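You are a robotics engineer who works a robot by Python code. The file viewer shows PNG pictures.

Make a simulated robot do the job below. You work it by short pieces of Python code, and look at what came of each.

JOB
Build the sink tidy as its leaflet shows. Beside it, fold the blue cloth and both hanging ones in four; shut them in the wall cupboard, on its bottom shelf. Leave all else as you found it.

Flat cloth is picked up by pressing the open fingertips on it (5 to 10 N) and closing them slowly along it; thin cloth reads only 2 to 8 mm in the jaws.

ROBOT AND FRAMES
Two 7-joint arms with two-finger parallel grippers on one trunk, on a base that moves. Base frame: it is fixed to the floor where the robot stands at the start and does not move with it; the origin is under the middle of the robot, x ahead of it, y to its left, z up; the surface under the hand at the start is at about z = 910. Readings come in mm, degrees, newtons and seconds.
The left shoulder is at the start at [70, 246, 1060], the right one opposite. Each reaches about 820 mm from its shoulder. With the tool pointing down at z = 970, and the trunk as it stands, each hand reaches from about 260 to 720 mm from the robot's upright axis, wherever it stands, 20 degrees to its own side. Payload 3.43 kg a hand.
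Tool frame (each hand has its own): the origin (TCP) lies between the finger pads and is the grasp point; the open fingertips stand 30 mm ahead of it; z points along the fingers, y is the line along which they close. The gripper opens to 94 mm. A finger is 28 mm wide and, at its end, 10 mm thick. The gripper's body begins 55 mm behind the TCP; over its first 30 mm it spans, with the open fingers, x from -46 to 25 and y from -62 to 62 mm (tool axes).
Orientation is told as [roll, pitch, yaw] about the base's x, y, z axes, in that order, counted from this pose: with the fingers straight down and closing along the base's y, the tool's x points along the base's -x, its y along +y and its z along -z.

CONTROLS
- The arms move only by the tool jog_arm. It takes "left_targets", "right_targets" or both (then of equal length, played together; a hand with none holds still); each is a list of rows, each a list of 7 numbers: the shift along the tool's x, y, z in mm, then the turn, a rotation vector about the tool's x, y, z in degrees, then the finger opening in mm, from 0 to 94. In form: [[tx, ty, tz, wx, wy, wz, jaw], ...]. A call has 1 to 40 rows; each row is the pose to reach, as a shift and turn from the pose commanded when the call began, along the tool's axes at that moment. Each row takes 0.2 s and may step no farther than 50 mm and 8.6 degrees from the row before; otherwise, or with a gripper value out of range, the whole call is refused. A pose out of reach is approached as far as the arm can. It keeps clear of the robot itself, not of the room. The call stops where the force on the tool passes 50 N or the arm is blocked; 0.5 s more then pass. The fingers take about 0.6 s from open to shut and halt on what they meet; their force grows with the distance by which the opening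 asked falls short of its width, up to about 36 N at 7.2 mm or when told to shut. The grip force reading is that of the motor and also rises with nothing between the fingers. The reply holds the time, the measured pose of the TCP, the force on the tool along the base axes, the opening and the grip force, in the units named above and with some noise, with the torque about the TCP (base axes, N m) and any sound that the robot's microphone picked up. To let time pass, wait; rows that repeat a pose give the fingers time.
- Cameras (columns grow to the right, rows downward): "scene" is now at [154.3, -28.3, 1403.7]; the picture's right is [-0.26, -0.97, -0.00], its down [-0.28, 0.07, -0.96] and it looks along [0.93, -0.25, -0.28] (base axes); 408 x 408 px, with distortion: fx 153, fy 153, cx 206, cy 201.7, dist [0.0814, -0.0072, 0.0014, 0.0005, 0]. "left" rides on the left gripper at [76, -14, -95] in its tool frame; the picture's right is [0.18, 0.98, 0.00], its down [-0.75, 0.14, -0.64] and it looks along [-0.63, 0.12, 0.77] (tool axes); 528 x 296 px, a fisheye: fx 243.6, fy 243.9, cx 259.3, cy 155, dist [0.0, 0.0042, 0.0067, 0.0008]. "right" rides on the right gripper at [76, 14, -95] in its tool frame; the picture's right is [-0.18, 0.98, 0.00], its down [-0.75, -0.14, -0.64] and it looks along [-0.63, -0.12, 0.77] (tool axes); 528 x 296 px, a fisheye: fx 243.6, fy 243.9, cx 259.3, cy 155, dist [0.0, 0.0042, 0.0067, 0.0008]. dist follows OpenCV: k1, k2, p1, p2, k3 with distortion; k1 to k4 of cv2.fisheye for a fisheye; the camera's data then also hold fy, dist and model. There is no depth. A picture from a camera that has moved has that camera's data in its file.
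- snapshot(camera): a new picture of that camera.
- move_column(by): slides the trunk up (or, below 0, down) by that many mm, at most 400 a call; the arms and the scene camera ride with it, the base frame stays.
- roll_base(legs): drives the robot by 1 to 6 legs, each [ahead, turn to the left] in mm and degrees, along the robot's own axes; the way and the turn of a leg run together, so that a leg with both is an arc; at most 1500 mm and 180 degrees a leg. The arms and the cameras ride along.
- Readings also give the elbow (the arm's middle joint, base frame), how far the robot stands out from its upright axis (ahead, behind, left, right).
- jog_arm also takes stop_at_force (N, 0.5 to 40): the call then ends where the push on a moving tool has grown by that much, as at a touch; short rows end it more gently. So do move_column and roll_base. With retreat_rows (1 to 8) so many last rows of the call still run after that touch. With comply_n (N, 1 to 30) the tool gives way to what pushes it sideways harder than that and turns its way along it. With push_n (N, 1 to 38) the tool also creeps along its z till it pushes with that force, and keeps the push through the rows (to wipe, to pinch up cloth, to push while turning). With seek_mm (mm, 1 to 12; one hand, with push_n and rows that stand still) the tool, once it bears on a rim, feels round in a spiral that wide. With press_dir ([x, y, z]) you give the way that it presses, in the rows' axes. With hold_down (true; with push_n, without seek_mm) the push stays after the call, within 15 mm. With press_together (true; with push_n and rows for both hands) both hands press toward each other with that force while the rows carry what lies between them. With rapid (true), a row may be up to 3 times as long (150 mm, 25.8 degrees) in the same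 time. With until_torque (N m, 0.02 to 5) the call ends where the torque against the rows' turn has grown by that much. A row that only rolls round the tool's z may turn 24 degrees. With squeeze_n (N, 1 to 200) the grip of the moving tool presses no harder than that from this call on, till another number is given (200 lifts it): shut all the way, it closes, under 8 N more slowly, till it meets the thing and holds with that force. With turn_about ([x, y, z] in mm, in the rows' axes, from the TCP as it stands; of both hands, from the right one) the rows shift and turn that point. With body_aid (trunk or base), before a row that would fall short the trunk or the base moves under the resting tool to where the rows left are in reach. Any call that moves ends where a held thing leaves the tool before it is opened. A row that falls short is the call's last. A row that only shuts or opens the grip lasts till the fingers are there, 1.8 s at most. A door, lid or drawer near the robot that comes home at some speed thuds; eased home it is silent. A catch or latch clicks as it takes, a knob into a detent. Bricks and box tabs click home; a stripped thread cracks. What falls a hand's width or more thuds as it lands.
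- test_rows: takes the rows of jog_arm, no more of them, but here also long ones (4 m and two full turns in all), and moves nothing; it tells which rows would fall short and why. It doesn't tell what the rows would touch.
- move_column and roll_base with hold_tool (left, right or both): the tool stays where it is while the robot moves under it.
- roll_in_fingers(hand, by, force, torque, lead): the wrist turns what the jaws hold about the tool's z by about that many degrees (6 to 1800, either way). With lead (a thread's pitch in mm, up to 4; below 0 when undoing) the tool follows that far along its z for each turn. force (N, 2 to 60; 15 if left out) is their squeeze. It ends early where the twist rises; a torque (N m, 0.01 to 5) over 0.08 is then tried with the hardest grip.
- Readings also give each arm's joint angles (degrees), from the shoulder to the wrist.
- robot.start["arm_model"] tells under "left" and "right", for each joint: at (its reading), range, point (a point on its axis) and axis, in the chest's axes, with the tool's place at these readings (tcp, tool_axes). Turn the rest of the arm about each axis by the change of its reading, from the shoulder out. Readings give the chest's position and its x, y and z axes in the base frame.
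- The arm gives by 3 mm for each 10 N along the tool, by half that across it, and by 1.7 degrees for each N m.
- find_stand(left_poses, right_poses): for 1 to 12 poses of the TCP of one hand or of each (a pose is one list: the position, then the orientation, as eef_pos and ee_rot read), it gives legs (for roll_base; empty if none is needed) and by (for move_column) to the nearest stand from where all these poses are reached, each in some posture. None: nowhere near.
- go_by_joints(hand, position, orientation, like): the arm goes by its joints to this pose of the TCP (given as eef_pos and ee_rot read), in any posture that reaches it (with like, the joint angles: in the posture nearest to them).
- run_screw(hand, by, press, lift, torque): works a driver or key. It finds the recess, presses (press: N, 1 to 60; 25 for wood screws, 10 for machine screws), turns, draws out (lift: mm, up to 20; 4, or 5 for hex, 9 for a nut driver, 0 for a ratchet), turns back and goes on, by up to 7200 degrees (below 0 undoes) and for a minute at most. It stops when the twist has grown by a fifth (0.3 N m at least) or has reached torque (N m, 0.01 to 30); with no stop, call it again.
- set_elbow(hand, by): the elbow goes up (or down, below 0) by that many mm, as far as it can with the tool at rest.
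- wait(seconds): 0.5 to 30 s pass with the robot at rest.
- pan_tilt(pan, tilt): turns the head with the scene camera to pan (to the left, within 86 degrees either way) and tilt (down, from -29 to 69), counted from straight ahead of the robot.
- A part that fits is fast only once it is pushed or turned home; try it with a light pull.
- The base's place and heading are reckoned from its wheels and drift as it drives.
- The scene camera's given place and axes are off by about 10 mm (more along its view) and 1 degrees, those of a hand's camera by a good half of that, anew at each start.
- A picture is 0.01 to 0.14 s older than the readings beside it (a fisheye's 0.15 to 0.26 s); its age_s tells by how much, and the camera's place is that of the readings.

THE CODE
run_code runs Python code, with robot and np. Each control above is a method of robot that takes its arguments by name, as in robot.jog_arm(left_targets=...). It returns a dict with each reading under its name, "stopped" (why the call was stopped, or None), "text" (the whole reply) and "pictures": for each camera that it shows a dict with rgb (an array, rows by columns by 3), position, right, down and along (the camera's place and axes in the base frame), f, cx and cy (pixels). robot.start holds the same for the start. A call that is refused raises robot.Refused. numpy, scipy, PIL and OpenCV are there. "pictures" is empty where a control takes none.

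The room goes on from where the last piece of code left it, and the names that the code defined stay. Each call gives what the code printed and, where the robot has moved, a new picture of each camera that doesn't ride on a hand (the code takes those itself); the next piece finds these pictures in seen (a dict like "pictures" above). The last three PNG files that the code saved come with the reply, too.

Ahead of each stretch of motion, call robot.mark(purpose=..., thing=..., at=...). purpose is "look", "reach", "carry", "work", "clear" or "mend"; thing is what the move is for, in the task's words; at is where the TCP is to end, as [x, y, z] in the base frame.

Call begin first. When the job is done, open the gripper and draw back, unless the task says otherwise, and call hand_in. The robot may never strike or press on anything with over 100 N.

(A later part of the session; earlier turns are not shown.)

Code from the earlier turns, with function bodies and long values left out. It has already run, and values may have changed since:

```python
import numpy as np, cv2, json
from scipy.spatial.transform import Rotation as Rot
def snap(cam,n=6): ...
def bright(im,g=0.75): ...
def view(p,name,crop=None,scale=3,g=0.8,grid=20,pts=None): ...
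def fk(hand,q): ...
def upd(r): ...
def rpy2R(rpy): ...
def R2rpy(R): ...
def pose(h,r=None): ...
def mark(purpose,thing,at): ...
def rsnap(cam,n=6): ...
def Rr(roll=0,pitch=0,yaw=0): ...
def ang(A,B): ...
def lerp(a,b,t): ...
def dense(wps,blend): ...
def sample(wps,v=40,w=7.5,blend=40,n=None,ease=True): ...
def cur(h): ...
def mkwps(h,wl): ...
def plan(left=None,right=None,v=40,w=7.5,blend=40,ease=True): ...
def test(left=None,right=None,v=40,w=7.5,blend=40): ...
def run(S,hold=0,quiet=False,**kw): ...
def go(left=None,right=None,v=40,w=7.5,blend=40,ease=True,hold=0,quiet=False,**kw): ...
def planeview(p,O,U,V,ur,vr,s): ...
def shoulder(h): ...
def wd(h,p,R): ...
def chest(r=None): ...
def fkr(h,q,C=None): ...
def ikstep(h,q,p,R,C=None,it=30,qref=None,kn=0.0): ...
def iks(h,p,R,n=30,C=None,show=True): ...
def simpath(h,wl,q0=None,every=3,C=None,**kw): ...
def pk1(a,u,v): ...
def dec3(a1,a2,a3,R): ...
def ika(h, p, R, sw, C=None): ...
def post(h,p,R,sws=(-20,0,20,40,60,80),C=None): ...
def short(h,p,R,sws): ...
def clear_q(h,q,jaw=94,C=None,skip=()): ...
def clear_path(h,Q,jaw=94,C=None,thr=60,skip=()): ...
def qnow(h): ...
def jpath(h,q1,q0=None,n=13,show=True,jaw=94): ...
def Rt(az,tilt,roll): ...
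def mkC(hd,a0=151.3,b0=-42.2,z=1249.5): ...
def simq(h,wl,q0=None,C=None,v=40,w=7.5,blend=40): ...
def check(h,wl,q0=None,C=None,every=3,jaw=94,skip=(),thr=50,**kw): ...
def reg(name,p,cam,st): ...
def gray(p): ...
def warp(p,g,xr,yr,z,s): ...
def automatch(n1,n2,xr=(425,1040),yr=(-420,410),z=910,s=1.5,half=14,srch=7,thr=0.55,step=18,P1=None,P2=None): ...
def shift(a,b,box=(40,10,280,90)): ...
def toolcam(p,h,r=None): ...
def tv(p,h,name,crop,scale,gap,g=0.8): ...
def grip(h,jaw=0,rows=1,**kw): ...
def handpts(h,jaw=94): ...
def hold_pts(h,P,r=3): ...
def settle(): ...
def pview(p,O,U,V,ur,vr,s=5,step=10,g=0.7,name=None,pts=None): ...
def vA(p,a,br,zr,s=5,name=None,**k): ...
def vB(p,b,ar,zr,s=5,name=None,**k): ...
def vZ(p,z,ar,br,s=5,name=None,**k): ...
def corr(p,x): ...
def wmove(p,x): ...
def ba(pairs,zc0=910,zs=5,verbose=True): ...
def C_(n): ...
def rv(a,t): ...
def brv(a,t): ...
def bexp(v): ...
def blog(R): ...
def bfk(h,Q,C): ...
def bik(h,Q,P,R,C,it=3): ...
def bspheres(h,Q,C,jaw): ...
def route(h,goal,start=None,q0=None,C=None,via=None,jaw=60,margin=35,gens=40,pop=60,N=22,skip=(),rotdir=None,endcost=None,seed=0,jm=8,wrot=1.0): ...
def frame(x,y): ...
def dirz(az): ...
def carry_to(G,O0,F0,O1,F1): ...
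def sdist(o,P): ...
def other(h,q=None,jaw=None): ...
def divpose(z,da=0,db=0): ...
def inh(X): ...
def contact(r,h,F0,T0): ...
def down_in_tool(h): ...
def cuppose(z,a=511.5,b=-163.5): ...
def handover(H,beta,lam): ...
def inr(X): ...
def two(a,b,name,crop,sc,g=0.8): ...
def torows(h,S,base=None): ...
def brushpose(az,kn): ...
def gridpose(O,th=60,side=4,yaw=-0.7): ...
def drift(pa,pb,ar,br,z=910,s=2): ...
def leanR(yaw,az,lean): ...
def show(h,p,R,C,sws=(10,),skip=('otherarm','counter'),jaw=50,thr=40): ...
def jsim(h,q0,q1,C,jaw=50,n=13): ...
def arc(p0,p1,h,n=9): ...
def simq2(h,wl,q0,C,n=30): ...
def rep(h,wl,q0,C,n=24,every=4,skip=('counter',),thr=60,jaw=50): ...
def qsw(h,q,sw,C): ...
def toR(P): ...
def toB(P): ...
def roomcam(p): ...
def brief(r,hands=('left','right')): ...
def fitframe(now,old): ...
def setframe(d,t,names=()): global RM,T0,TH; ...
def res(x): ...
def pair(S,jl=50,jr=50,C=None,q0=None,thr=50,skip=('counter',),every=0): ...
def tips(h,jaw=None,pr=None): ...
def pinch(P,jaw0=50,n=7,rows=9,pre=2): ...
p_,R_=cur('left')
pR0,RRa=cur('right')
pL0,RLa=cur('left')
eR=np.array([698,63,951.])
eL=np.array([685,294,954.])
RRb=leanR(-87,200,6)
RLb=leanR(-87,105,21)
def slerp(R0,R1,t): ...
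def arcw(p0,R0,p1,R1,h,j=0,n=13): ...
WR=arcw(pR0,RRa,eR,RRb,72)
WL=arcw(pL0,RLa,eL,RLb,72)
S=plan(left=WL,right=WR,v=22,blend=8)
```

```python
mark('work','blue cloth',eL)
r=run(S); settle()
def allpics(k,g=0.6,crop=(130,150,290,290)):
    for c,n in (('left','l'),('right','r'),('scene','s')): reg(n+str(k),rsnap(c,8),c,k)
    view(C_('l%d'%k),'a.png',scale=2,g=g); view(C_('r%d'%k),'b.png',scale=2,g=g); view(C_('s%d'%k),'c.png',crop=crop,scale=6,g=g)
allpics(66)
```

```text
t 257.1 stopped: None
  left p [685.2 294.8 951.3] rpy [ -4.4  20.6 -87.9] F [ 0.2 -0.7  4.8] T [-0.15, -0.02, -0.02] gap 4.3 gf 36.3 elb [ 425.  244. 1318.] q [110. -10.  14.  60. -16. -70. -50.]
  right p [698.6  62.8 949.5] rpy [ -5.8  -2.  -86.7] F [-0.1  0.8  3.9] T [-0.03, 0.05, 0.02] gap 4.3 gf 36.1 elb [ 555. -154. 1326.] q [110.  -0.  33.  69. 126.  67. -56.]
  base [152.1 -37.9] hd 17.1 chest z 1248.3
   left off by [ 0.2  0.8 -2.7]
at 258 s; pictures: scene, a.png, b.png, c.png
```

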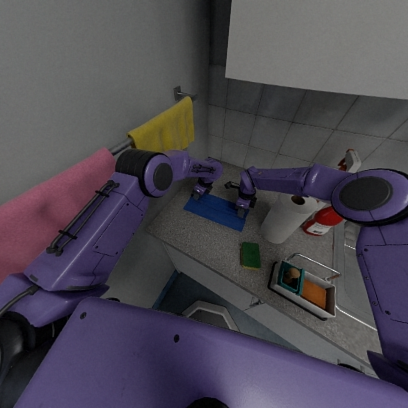

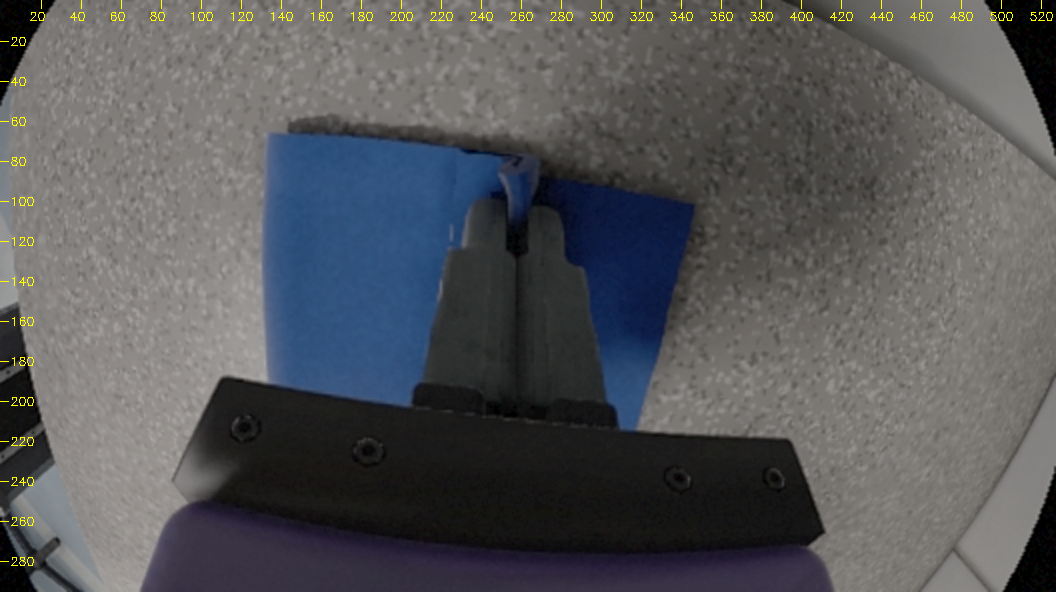

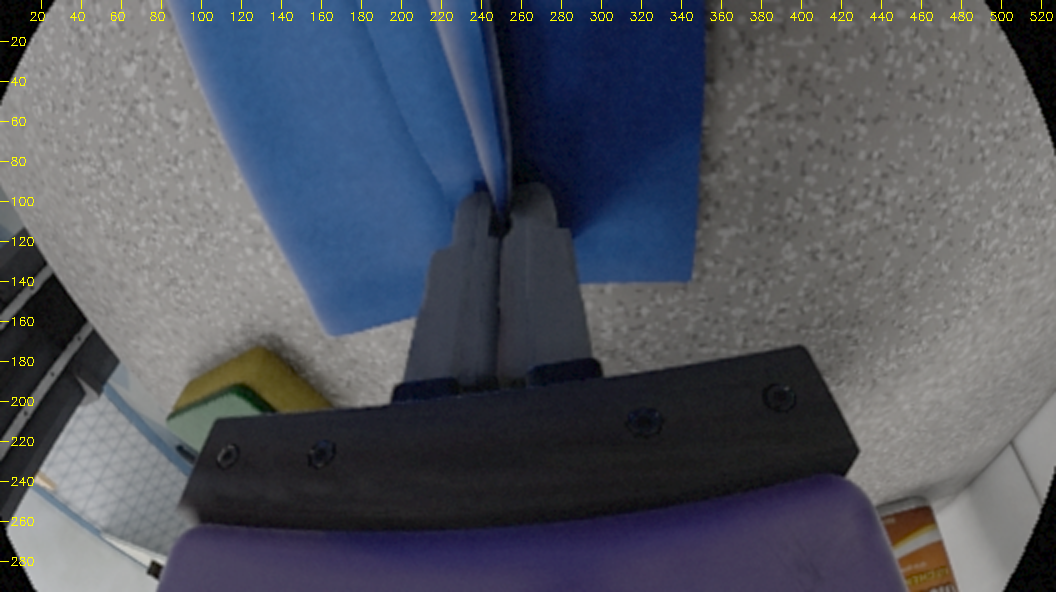

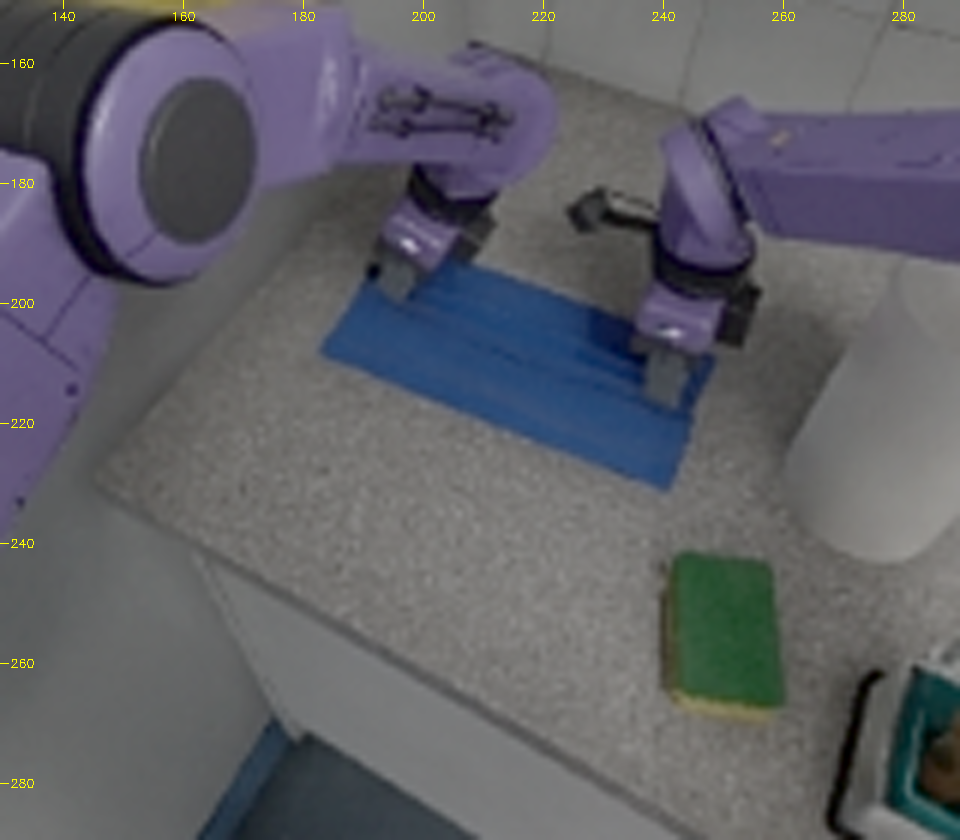

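```python
vZ(C_('l66'),914,(560,780),(200,360),s=4,name='a.png',g=0.5,step=10)
vZ(C_('r66'),914,(560,780),(0,160),s=4,name='b.png',g=0.5,step=10)
```

```text
at 258 s; pictures: a.png, b.png
```

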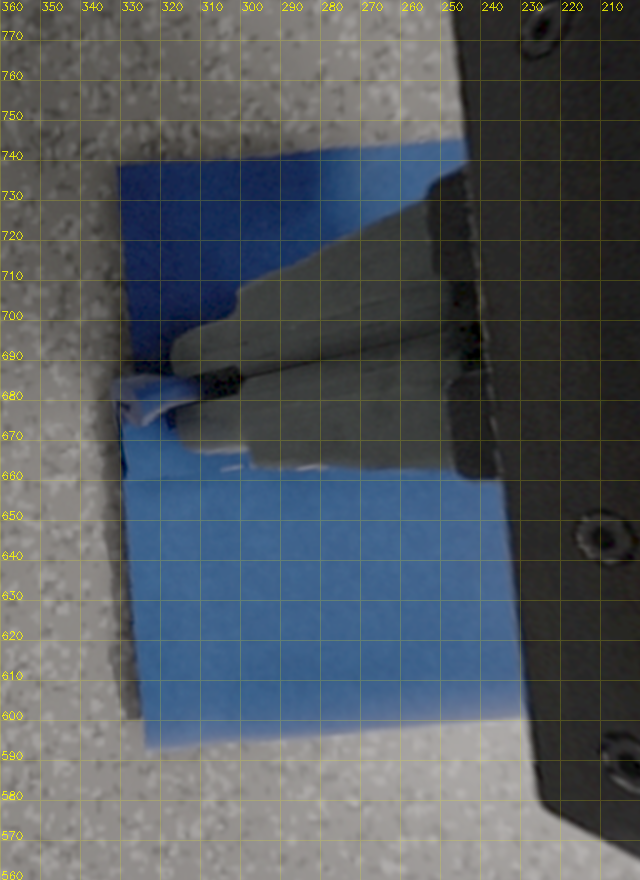

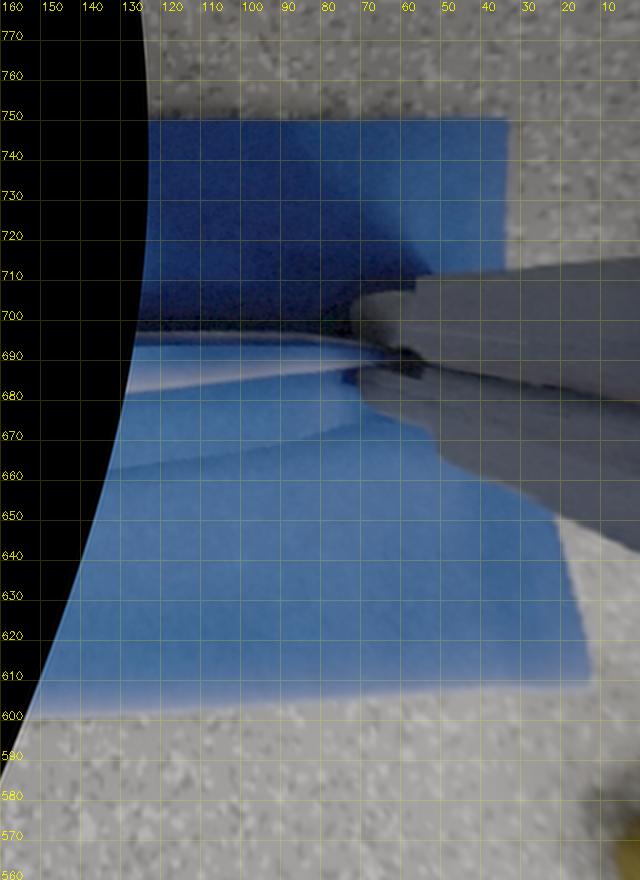

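```python
pl_,Rl_=cur('left'); pr_,Rr_=cur('right')
mark('clear','blue cloth',pl_+[10,0,30])
r=run({'left':[(pl_+[0,0,6],Rl_,20),(pl_+[2,0,9],Rl_,60),(pl_+[4,0,11],Rl_,60)],'right':[(pr_+[0,0,6],Rr_,20),(pr_+[2,0,9],Rr_,60),(pr_+[4,0,11],Rr_,60)]}); settle()
allpics(67)
```

```text
t 258.7 stopped: None
  left p [688.8 295.5 960.1] rpy [ -4.8  20.4 -88. ] F [-0.7  0.5 -0.3] T [-0.06, -0.07, -0.05] gap 60.3 gf 0.0 elb [ 425.  245. 1320.] q [110.  -9.  14.  59. -15. -72. -50.]
  right p [702.6  63.5 958.7] rpy [ -5.9  -2.  -86.7] F [-0.6  0.7 -0.5] T [-0.11, -0.07, 0.02] gap 60.1 gf 0.2 elb [ 554. -157. 1330.] q [111.  -0.  33.  69. 126.  68. -57.]
  base [152.1 -37.9] hd 17.1 chest z 1248.2
at 259 s; pictures: scene, a.png, b.png, c.png
```

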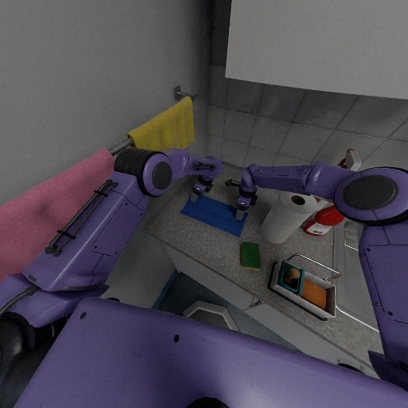

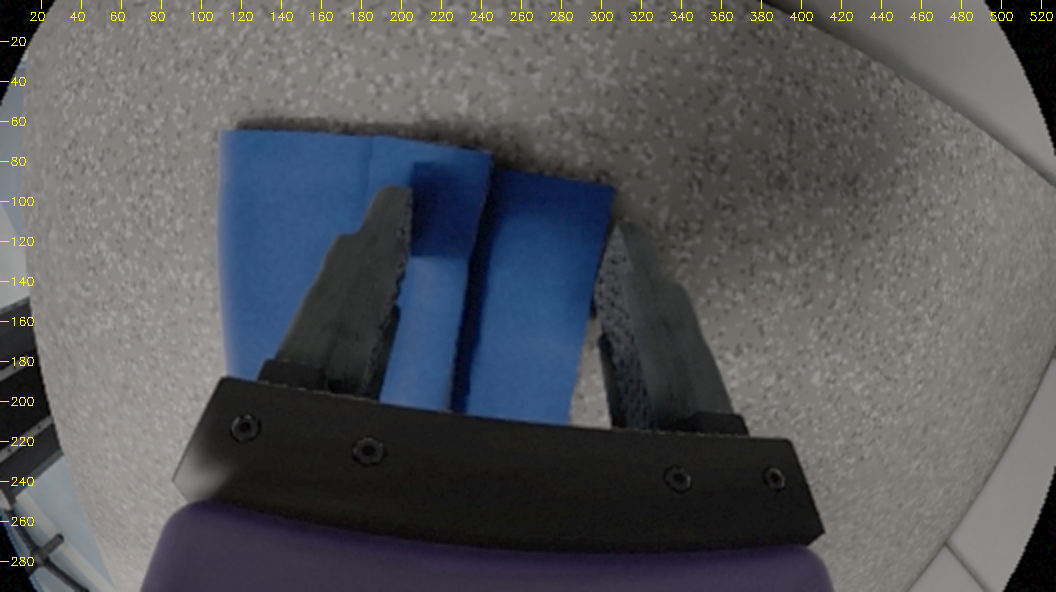

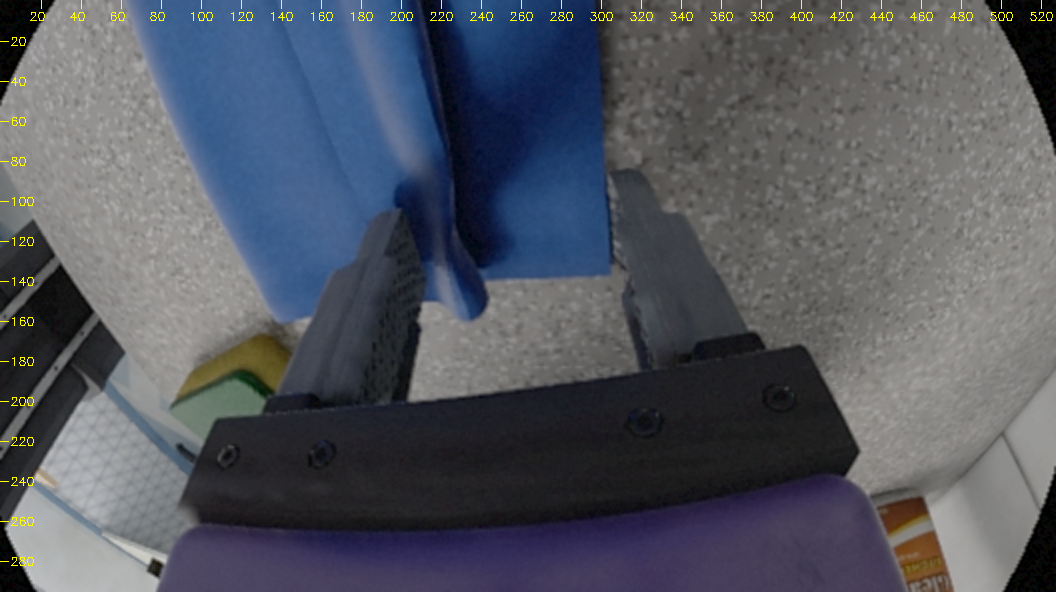

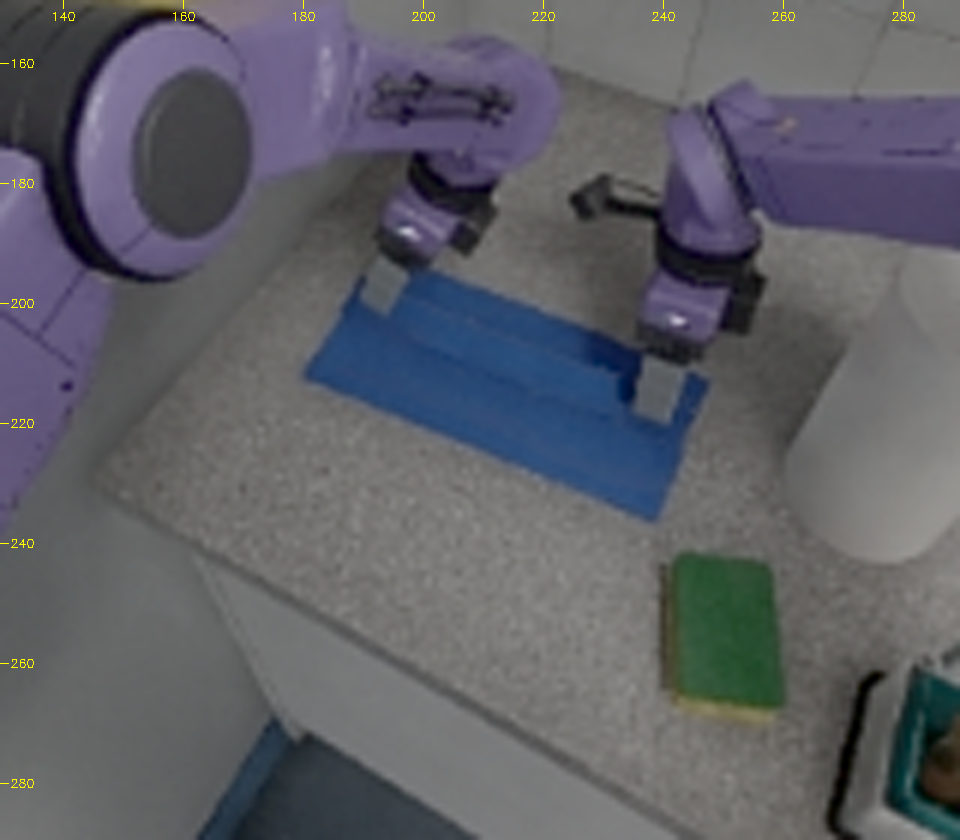

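```python
r=robot.wait(seconds=1); upd(r); allpics(68)
vZ(C_('l68'),918,(540,760),(200,360),s=4,name='a.png',g=0.5,step=10)
vZ(C_('r68'),918,(540,760),(0,160),s=4,name='b.png',g=0.5,step=10)
view(C_('r68'),'c.png',crop=(110,40,330,180),scale=5,g=0.5)
print(np.round(tips('left')),np.round(tips('right')))
```

```text
[[656. 291. 930.]
 [656. 317. 939.]
 [647. 290. 930.]
 [646. 316. 940.]
 [716. 295. 925.]
 [715. 321. 935.]
 [726. 295. 924.]
 [725. 322. 934.]] [[670.  47. 932.]
 [669.  74. 931.]
 [660.  46. 933.]
 [659.  74. 932.]
 [730.  50. 926.]
 [728.  78. 925.]
 [740.  50. 925.]
 [738.  78. 924.]]
at 260 s; pictures: scene, a.png, b.png, c.png
```

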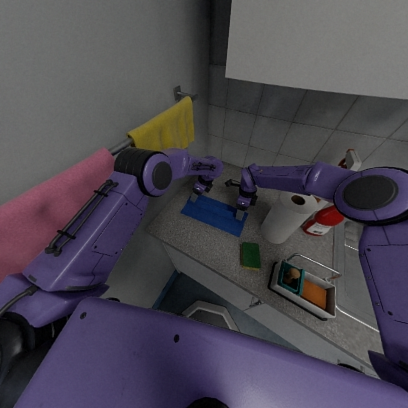

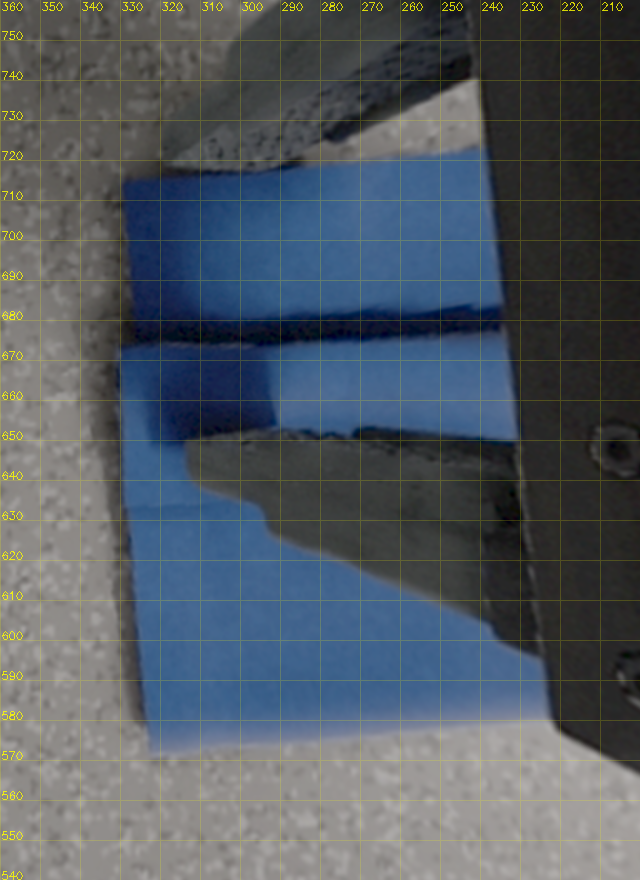

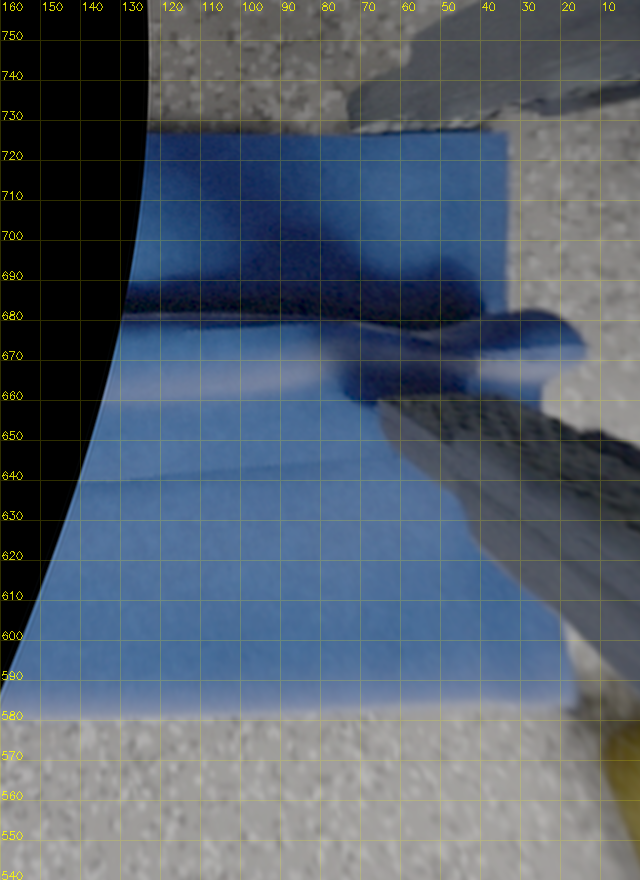

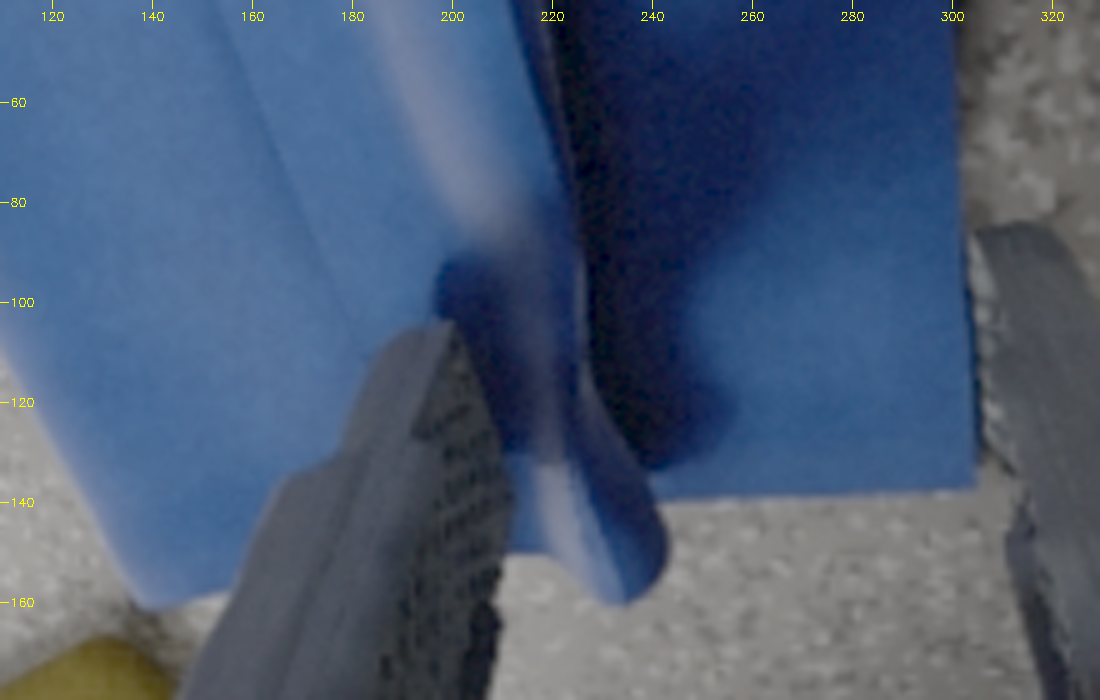

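```python
def bytip(R,jaw,d,xy,zmin):
    """TCP pose so that the finger on side -d has its end face centred at xy, lowest corner at zmin"""
    s=-np.sign(R[:,1]@d); c=R@[0,s*(jaw/2+5),30]; low=min((R@[x,s*(jaw/2+t),30])[2] for x in (-14,14) for t in (0,10))
    return np.array([xy[0]-c[0],xy[1]-c[1],zmin-low])
def lean2(yaw,fa,fb):
    v=np.array([np.tan(np.radians(fa)),np.tan(np.radians(fb))]); return leanR(yaw,np.degrees(np.arctan2(v[1],v[0])),np.degrees(np.arctan(np.linalg.norm(v))))
d=dirz(3)
WR=[];WL=[]
for da,z,fa in ((-4,922.5,3),(25,922,12),(72,921,20),(85,940,22)):
    R=lean2(-87,fa,-2); WR.append((bytip(R,60,d,np.array([660,66])+da*d[:2],z),R,60))
    R=lean2(-87,fa,14); WL.append((bytip(R,60,d,np.array([648,292])+da*d[:2],z-1),R,60))
S=plan(left=WL,right=WR,v=12,blend=6); pair(S,60,60); t=test(left=WL,right=WR,v=12,blend=6)
for w_ in WR: print(np.round(tips('right',60,w_[:2])[:,2]))
```

```text
left 11 rows, end q [117, -8, 13, 69, -30, -35, -54] elb [ 414.  252. 1353.] err 0.000
  clear: {'leftwall': (40, 'cam', 10), 'yellow': (27, 'fore', 1), 'pink': (17, 'upper', 1), 'rail': (35, 'upper', 1)}
right 11 rows, end q [120, -9, 24, 75, 115, 46, -30] elb [ 525. -124. 1365.] err 0.000
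  clear: {'roll': (31, 'fore', 0)}
  arms apart 32 at 0
11 rows: every row is in reach
[924. 923. 924. 922. 927. 926. 928. 927.]
[925. 924. 923. 922. 938. 936. 940. 938.]
[926. 924. 922. 921. 946. 945. 950. 948.]
[945. 944. 941. 940. 968. 966. 971. 970.]
at 260 s; pictures: scene
```

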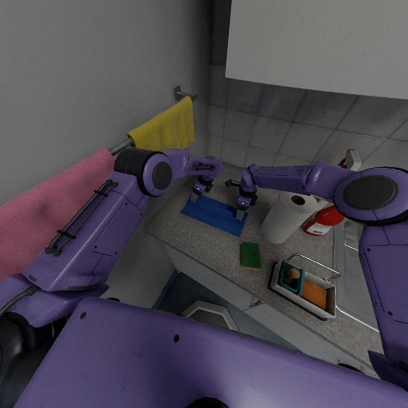

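```python
mark('work','blue cloth',WL[2][0])
S1={h:s[:5] for h,s in S.items()}; S2={h:s[5:] for h,s in S.items()}
r=run(S1); settle(); allpics(69)
print(np.round(tips('right')[:4]))
```

```text
t 261.8 stopped: None
  left p [711.5 286.7 962.4] rpy [ 14.4  13.  -85.1] F [-0.8  1.1  0.3] T [-0.15, -0.04, -0.07] gap 60.3 gf 0.3 elb [ 412.  251. 1359.] q [118.  -8.  13.  74. -27. -40. -52.]
  right p [724.3  70.5 961.1] rpy [ 13.8  -2.8 -87.5] F [-0.7  0.1  0.9] T [-0.03, -0.04, 0.0] gap 60.2 gf 0.3 elb [ 532. -134. 1361.] q [118.  -6.  28.  79. 117.  49. -32.]
  base [152.1 -37.9] hd 17.1 chest z 1248.2
[[703.  54. 926.]
 [702.  82. 924.]
 [693.  53. 923.]
 [692.  81. 922.]]
at 262 s; pictures: scene, a.png, b.png, c.png
```

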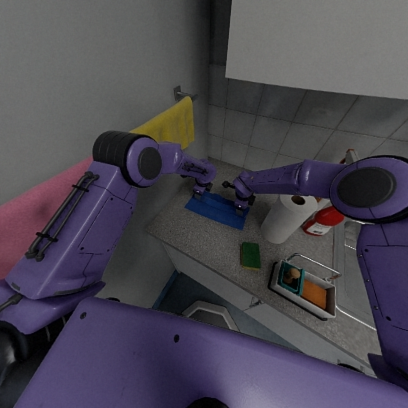

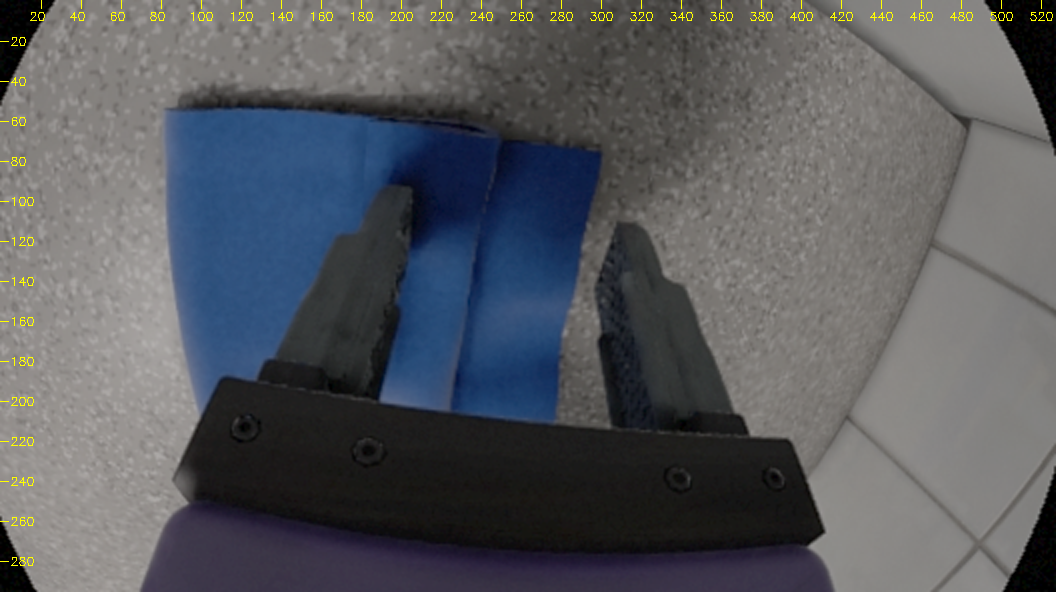

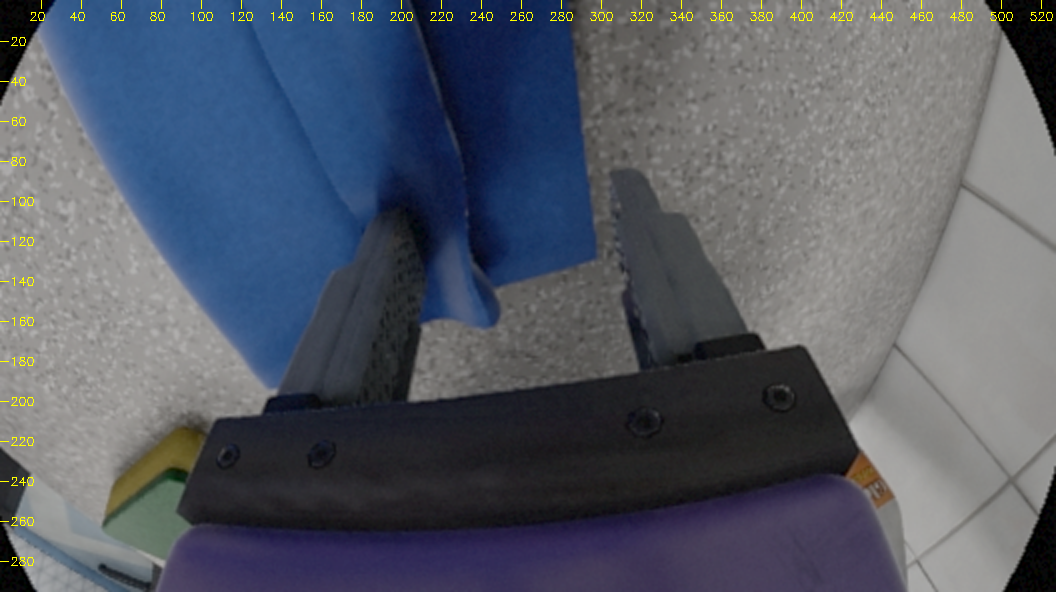

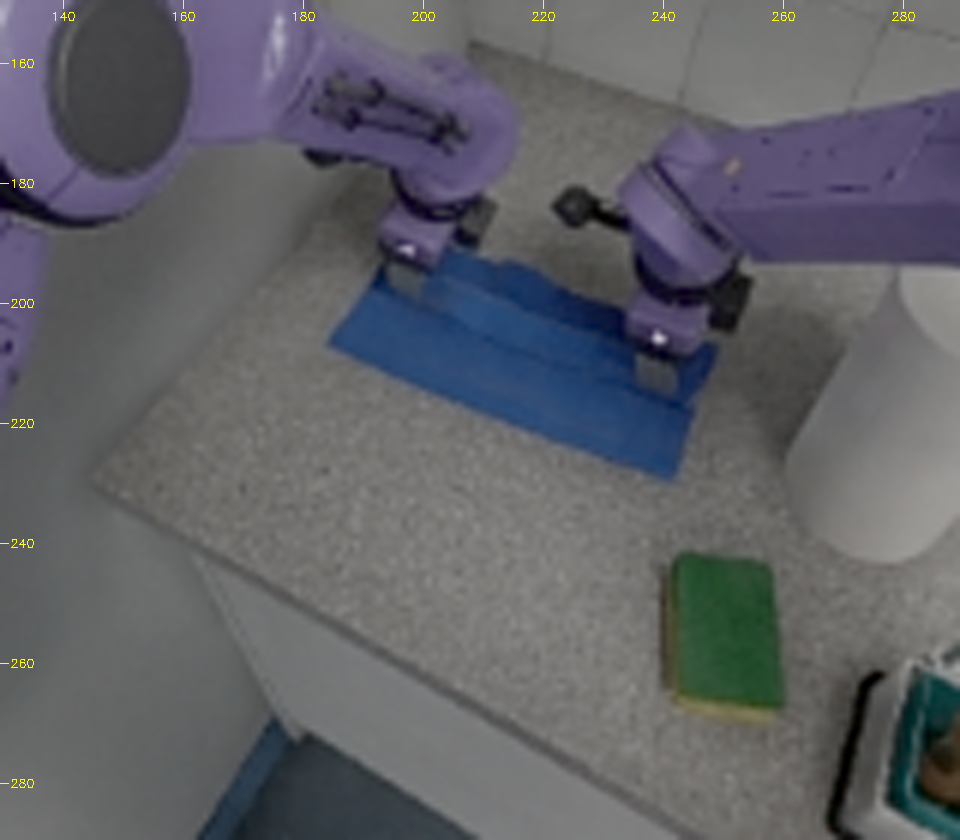

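```python
vZ(C_('l69'),918,(570,790),(190,350),s=4,name='a.png',g=0.5,step=10)
vZ(C_('r69'),918,(570,790),(0,160),s=4,name='b.png',g=0.5,step=10)
view(C_('l69'),'c.png',crop=(70,35,310,115),scale=4.4,g=0.5)
```

```text
at 262 s; pictures: a.png, b.png, c.png
```

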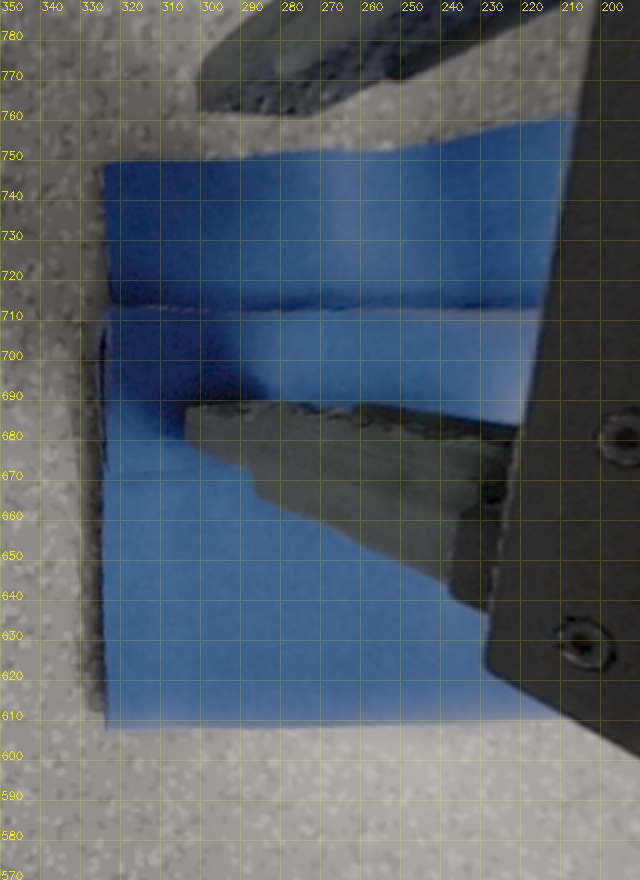

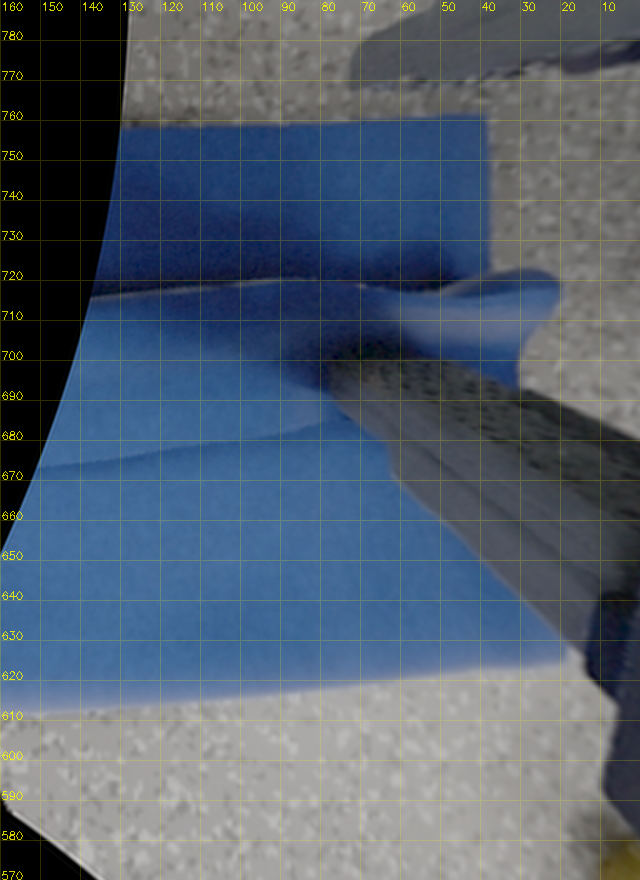

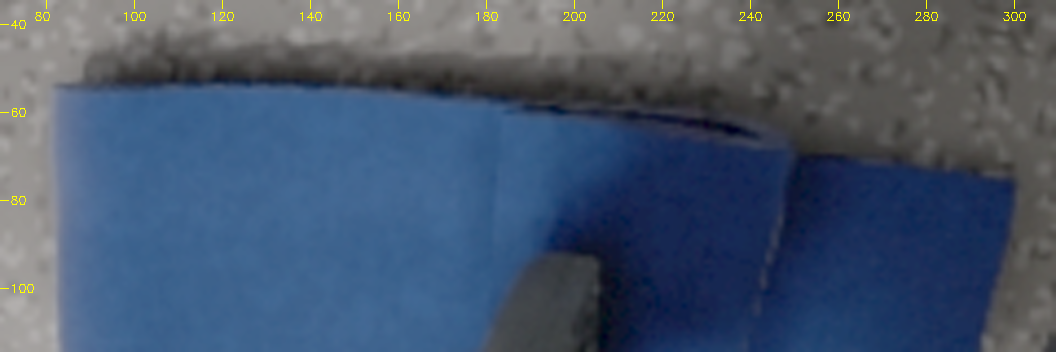

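```python
def plough(xy,side,yaw,j,fa,z): 
    R=lean2(yaw,fa,side); return (bytip(R,j,dirz(yaw+90),xy,z),R,j)
xl,xr=np.array([636.,272]),np.array([646.,82])
pl_,Rl_=cur('left'); pr_,Rr_=cur('right')
WL=[(pl_+[-3,0,13],Rl_,56),plough(xl+[4,0],4,-89,14,2,934),plough(xl,4,-89,14,2,919)]
WR=[(pr_+[-3,0,13],Rr_,56),plough(xr+[4,0],-0.5,-86,14,2,934),plough(xr,-0.5,-86,14,2,919)]
S=plan(left=WL,right=WR,v=18,blend=8); q=pair(S,30,30)
PL={'left':[plough(xl,4,-89,j,0.55+22/(j+1),915.5) for j in np.linspace(14,94,11)],'right':[plough(xr,-0.5,-86,j,0.55+22/(j+1),915.5) for j in np.linspace(14,94,11)]}
pair(PL,60,60,q0=q)
test(left=WL+[PL['left'][-1]],right=WR+[PL['right'][-1]],v=18,blend=8)
```

```text
left 7 rows, end q [120, 2, 20, 83, -21, -48, -60] elb [ 397.  294. 1369.] err 0.000
  clear: {'leftwall': (41, 'cam', 6), 'yellow': (2, 'fore', 5), 'pink': (-13, 'upper', 6), 'rail': (3, 'upper', 6)}
right 7 rows, end q [117, -3, 34, 84, 122, 53, -38] elb [ 538. -145. 1357.] err 0.000
  clear: {}
  arms apart 28 at 5
left 11 rows, end q [112, 0, 22, 67, -17, -58, -61] elb [ 414.  288. 1332.] err 0.000
  clear: {'leftwall': (40, 'cam', 6), 'yellow': (-1, 'fore', 8), 'pink': (-18, 'upper', 4), 'rail': (0, 'upper', 2)}
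right 11 rows, end q [111, -3, 34, 72, 122, 59, -47] elb [ 548. -144. 1330.] err 0.000
  clear: {'roll': (36, 'fore', 10)}
  arms apart 26 at 10
9 rows: every row is in reach
at 262 s; pictures: scene
```

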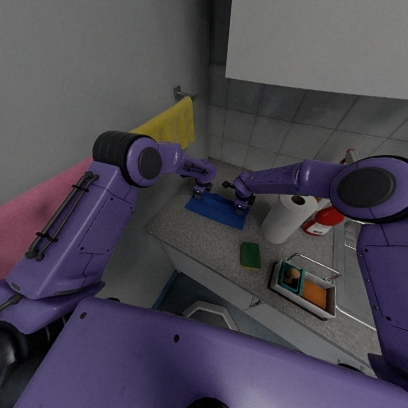

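```python
xl,xr=np.array([636.,276]),np.array([647.,70])
WL=[(pl_+[-3,0,13],Rl_,56),plough(xl+[4,0],11,-89,14,2,934),plough(xl,11,-89,14,2,919)]
WR=[(pr_+[-3,0,13],Rr_,56),plough(xr+[4,0],0,-86,14,2,934),plough(xr,0,-86,14,2,919)]
S=plan(left=WL,right=WR,v=18,blend=8); q=pair(S,30,30)
PL={'left':[plough(xl,11,-89,j,0.55+22/(j+1),915.5) for j in np.linspace(14,94,11)],'right':[plough(xr,0,-86,j,0.55+22/(j+1),915.5) for j in np.linspace(14,94,11)]}
pair(PL,60,60,q0=q)
mark('mend','blue cloth',PL['left'][-1][0])
r=run(S); settle(); allpics(70)
```

```text
left 7 rows, end q [121, -4, 17, 83, -23, -49, -54] elb [ 403.  263. 1374.] err 0.000
  clear: {'leftwall': (45, 'cam', 0), 'yellow': (27, 'fore', 4), 'pink': (16, 'upper', 6), 'rail': (33, 'upper', 6)}
right 7 rows, end q [118, -1, 33, 86, 121, 51, -37] elb [ 541. -155. 1362.] err 0.000
  clear: {'roll': (44, 'fore', 6)}
  arms apart 26 at 6
left 11 rows, end q [113, -5, 18, 68, -19, -58, -56] elb [ 418.  263. 1336.] err 0.000
  clear: {'yellow': (24, 'fore', 9), 'pink': (10, 'upper', 6), 'rail': (28, 'upper', 6)}
right 11 rows, end q [112, -1, 33, 75, 122, 58, -47] elb [ 551. -154. 1336.] err 0.000
  clear: {'roll': (27, 'fore', 10)}
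  arms apart 24 at 10
t 264.5 stopped: None
  left p [647.2 270.8 951.1] rpy [  2.3  10.9 -88.7] F [-0.   0.6  0.5] T [-0.07, 0.01, 0.01] gap 12.3 gf 0.6 elb [ 402.  263. 1374.] q [121.  -4.  16.  83. -23. -48. -54.]
  right p [658.   70.7 948.9] rpy [  2.1  -0.2 -86.1] F [-0.3 -0.4  1.1] T [0.08, -0.05, 0.01] gap 12.2 gf 0.6 elb [ 539. -152. 1363.] q [118.  -2.  32.  86. 122.  51. -37.]
  base [152.1 -37.9] hd 17.1 chest z 1248.3
at 265 s; pictures: scene, a.png, b.png, c.png
```

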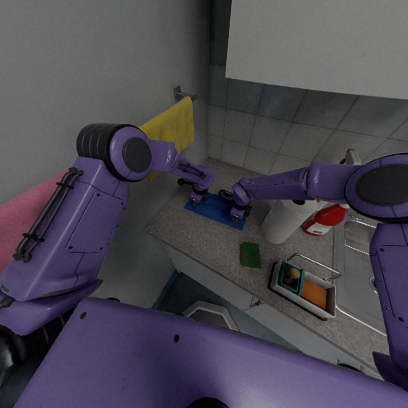

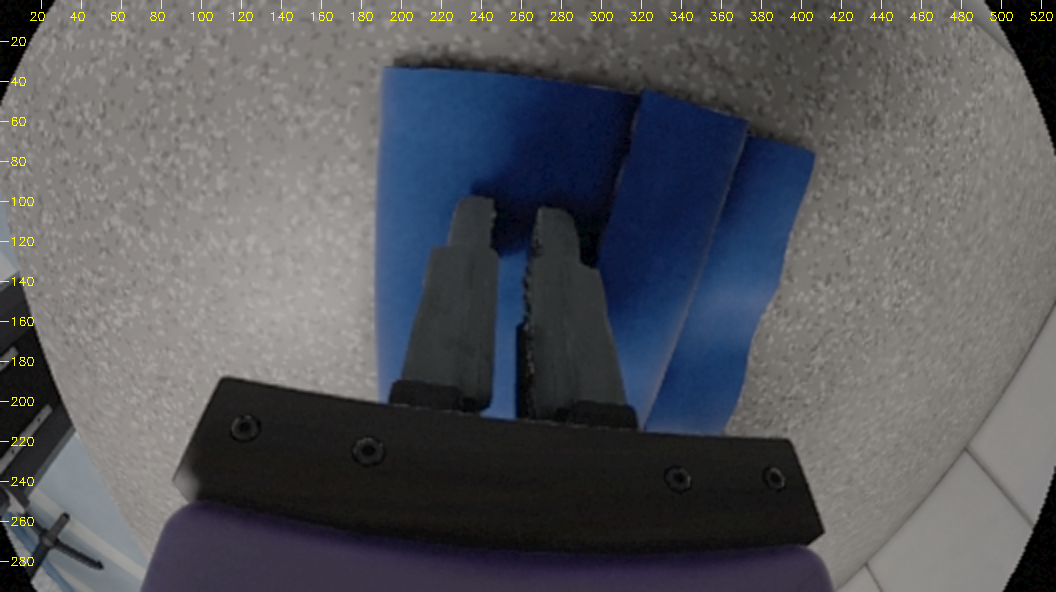

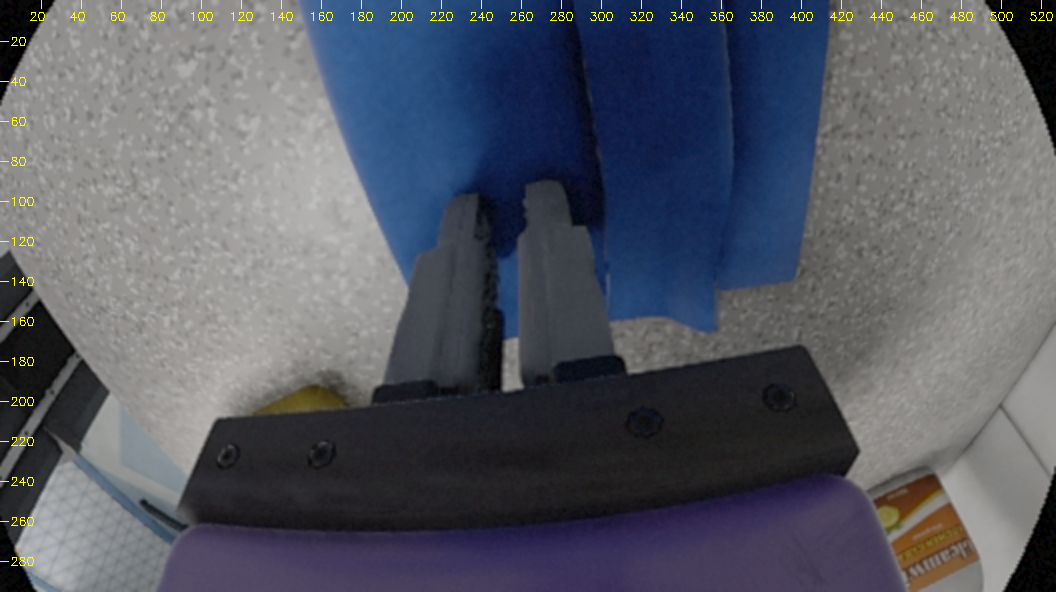

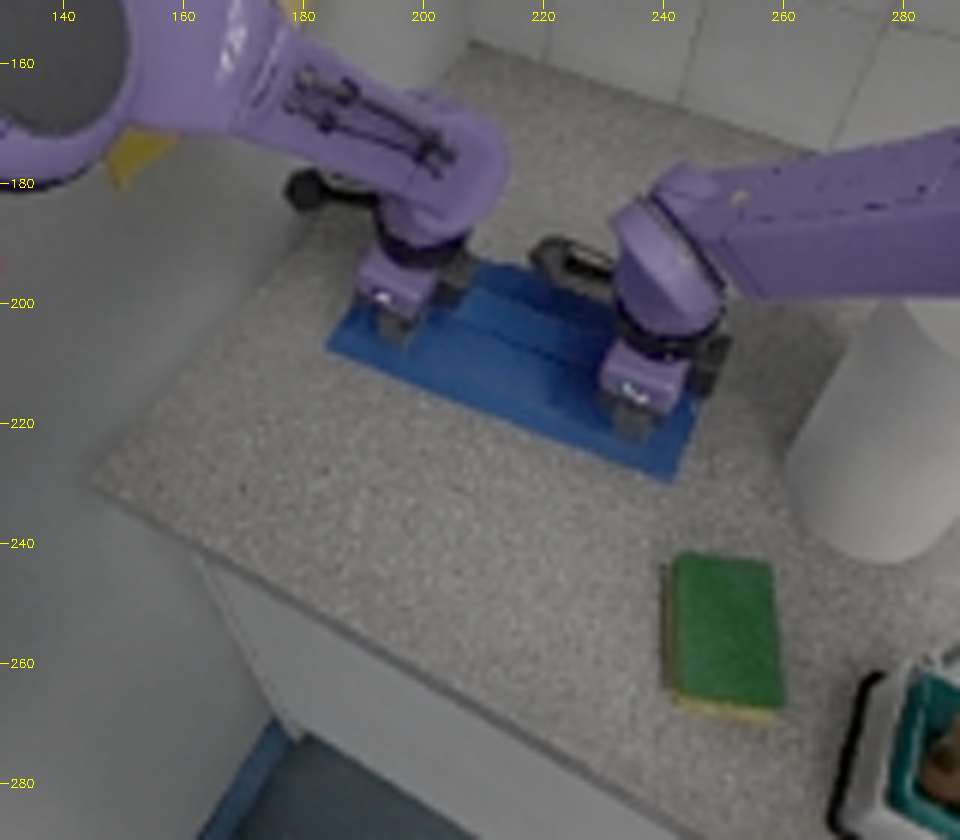

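```python
r=run({h:[cur(h)+(14,)]*2 for h in ('left','right')},push_n=4)
z={h:tips(h,14)[:,2].min() for h in ('left','right')}; print(z)
PL={'left':[plough(xl,11,-89,j,0.55+22/(j+1),z['left']) for j in np.linspace(14,94,11)[1:]],'right':[plough(xr,0,-86,j,0.55+22/(j+1),z['right']) for j in np.linspace(14,94,11)[1:]]}
r=run(PL); settle(); allpics(71)
```

```text
t 265.9 stopped: None
  left p [646.8 271.3 949.6] rpy [  2.3  10.9 -88.7] F [0.6 0.1 2. ] T [-0.1, 0.05, 0.02] gap 12.3 gf 0.4 elb [ 403.  263. 1373.] q [121.  -4.  16.  83. -23. -48. -54.]
  right p [658.1  70.8 948.2] rpy [  2.1  -0.2 -86.1] F [-0.1 -0.1  2.1] T [0.04, 0.01, 0.01] gap 12.2 gf 0.6 elb [ 539. -152. 1362.] q [118.  -2.  32.  86. 122.  51. -37.]
  base [152.1 -37.9] hd 17.1 chest z 1248.3
{'left': np.float64(916.84770256267), 'right': np.float64(917.5485224615145)}
t 268.4 stopped: None
  left p [687.6 271.4 949.6] rpy [  0.9  11.1 -88.9] F [-0.8  0.8  2. ] T [-0.14, 0.02, -0.01] gap 93.8 gf 0.0 elb [ 418.  262. 1337.] q [114.  -5.  18.  67. -18. -59. -56.]
  right p [698.   73.8 948.6] rpy [  0.6   0.1 -85.8] F [-0.6 -0.1  1.4] T [-0.04, 0.02, 0.02] gap 93.9 gf 0.0 elb [ 551. -155. 1337.] q [113.  -0.  33.  75. 122.  58. -47.]
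  base [152.1 -37.9] hd 17.1 chest z 1248.3
at 269 s; pictures: scene, a.png, b.png, c.png
```

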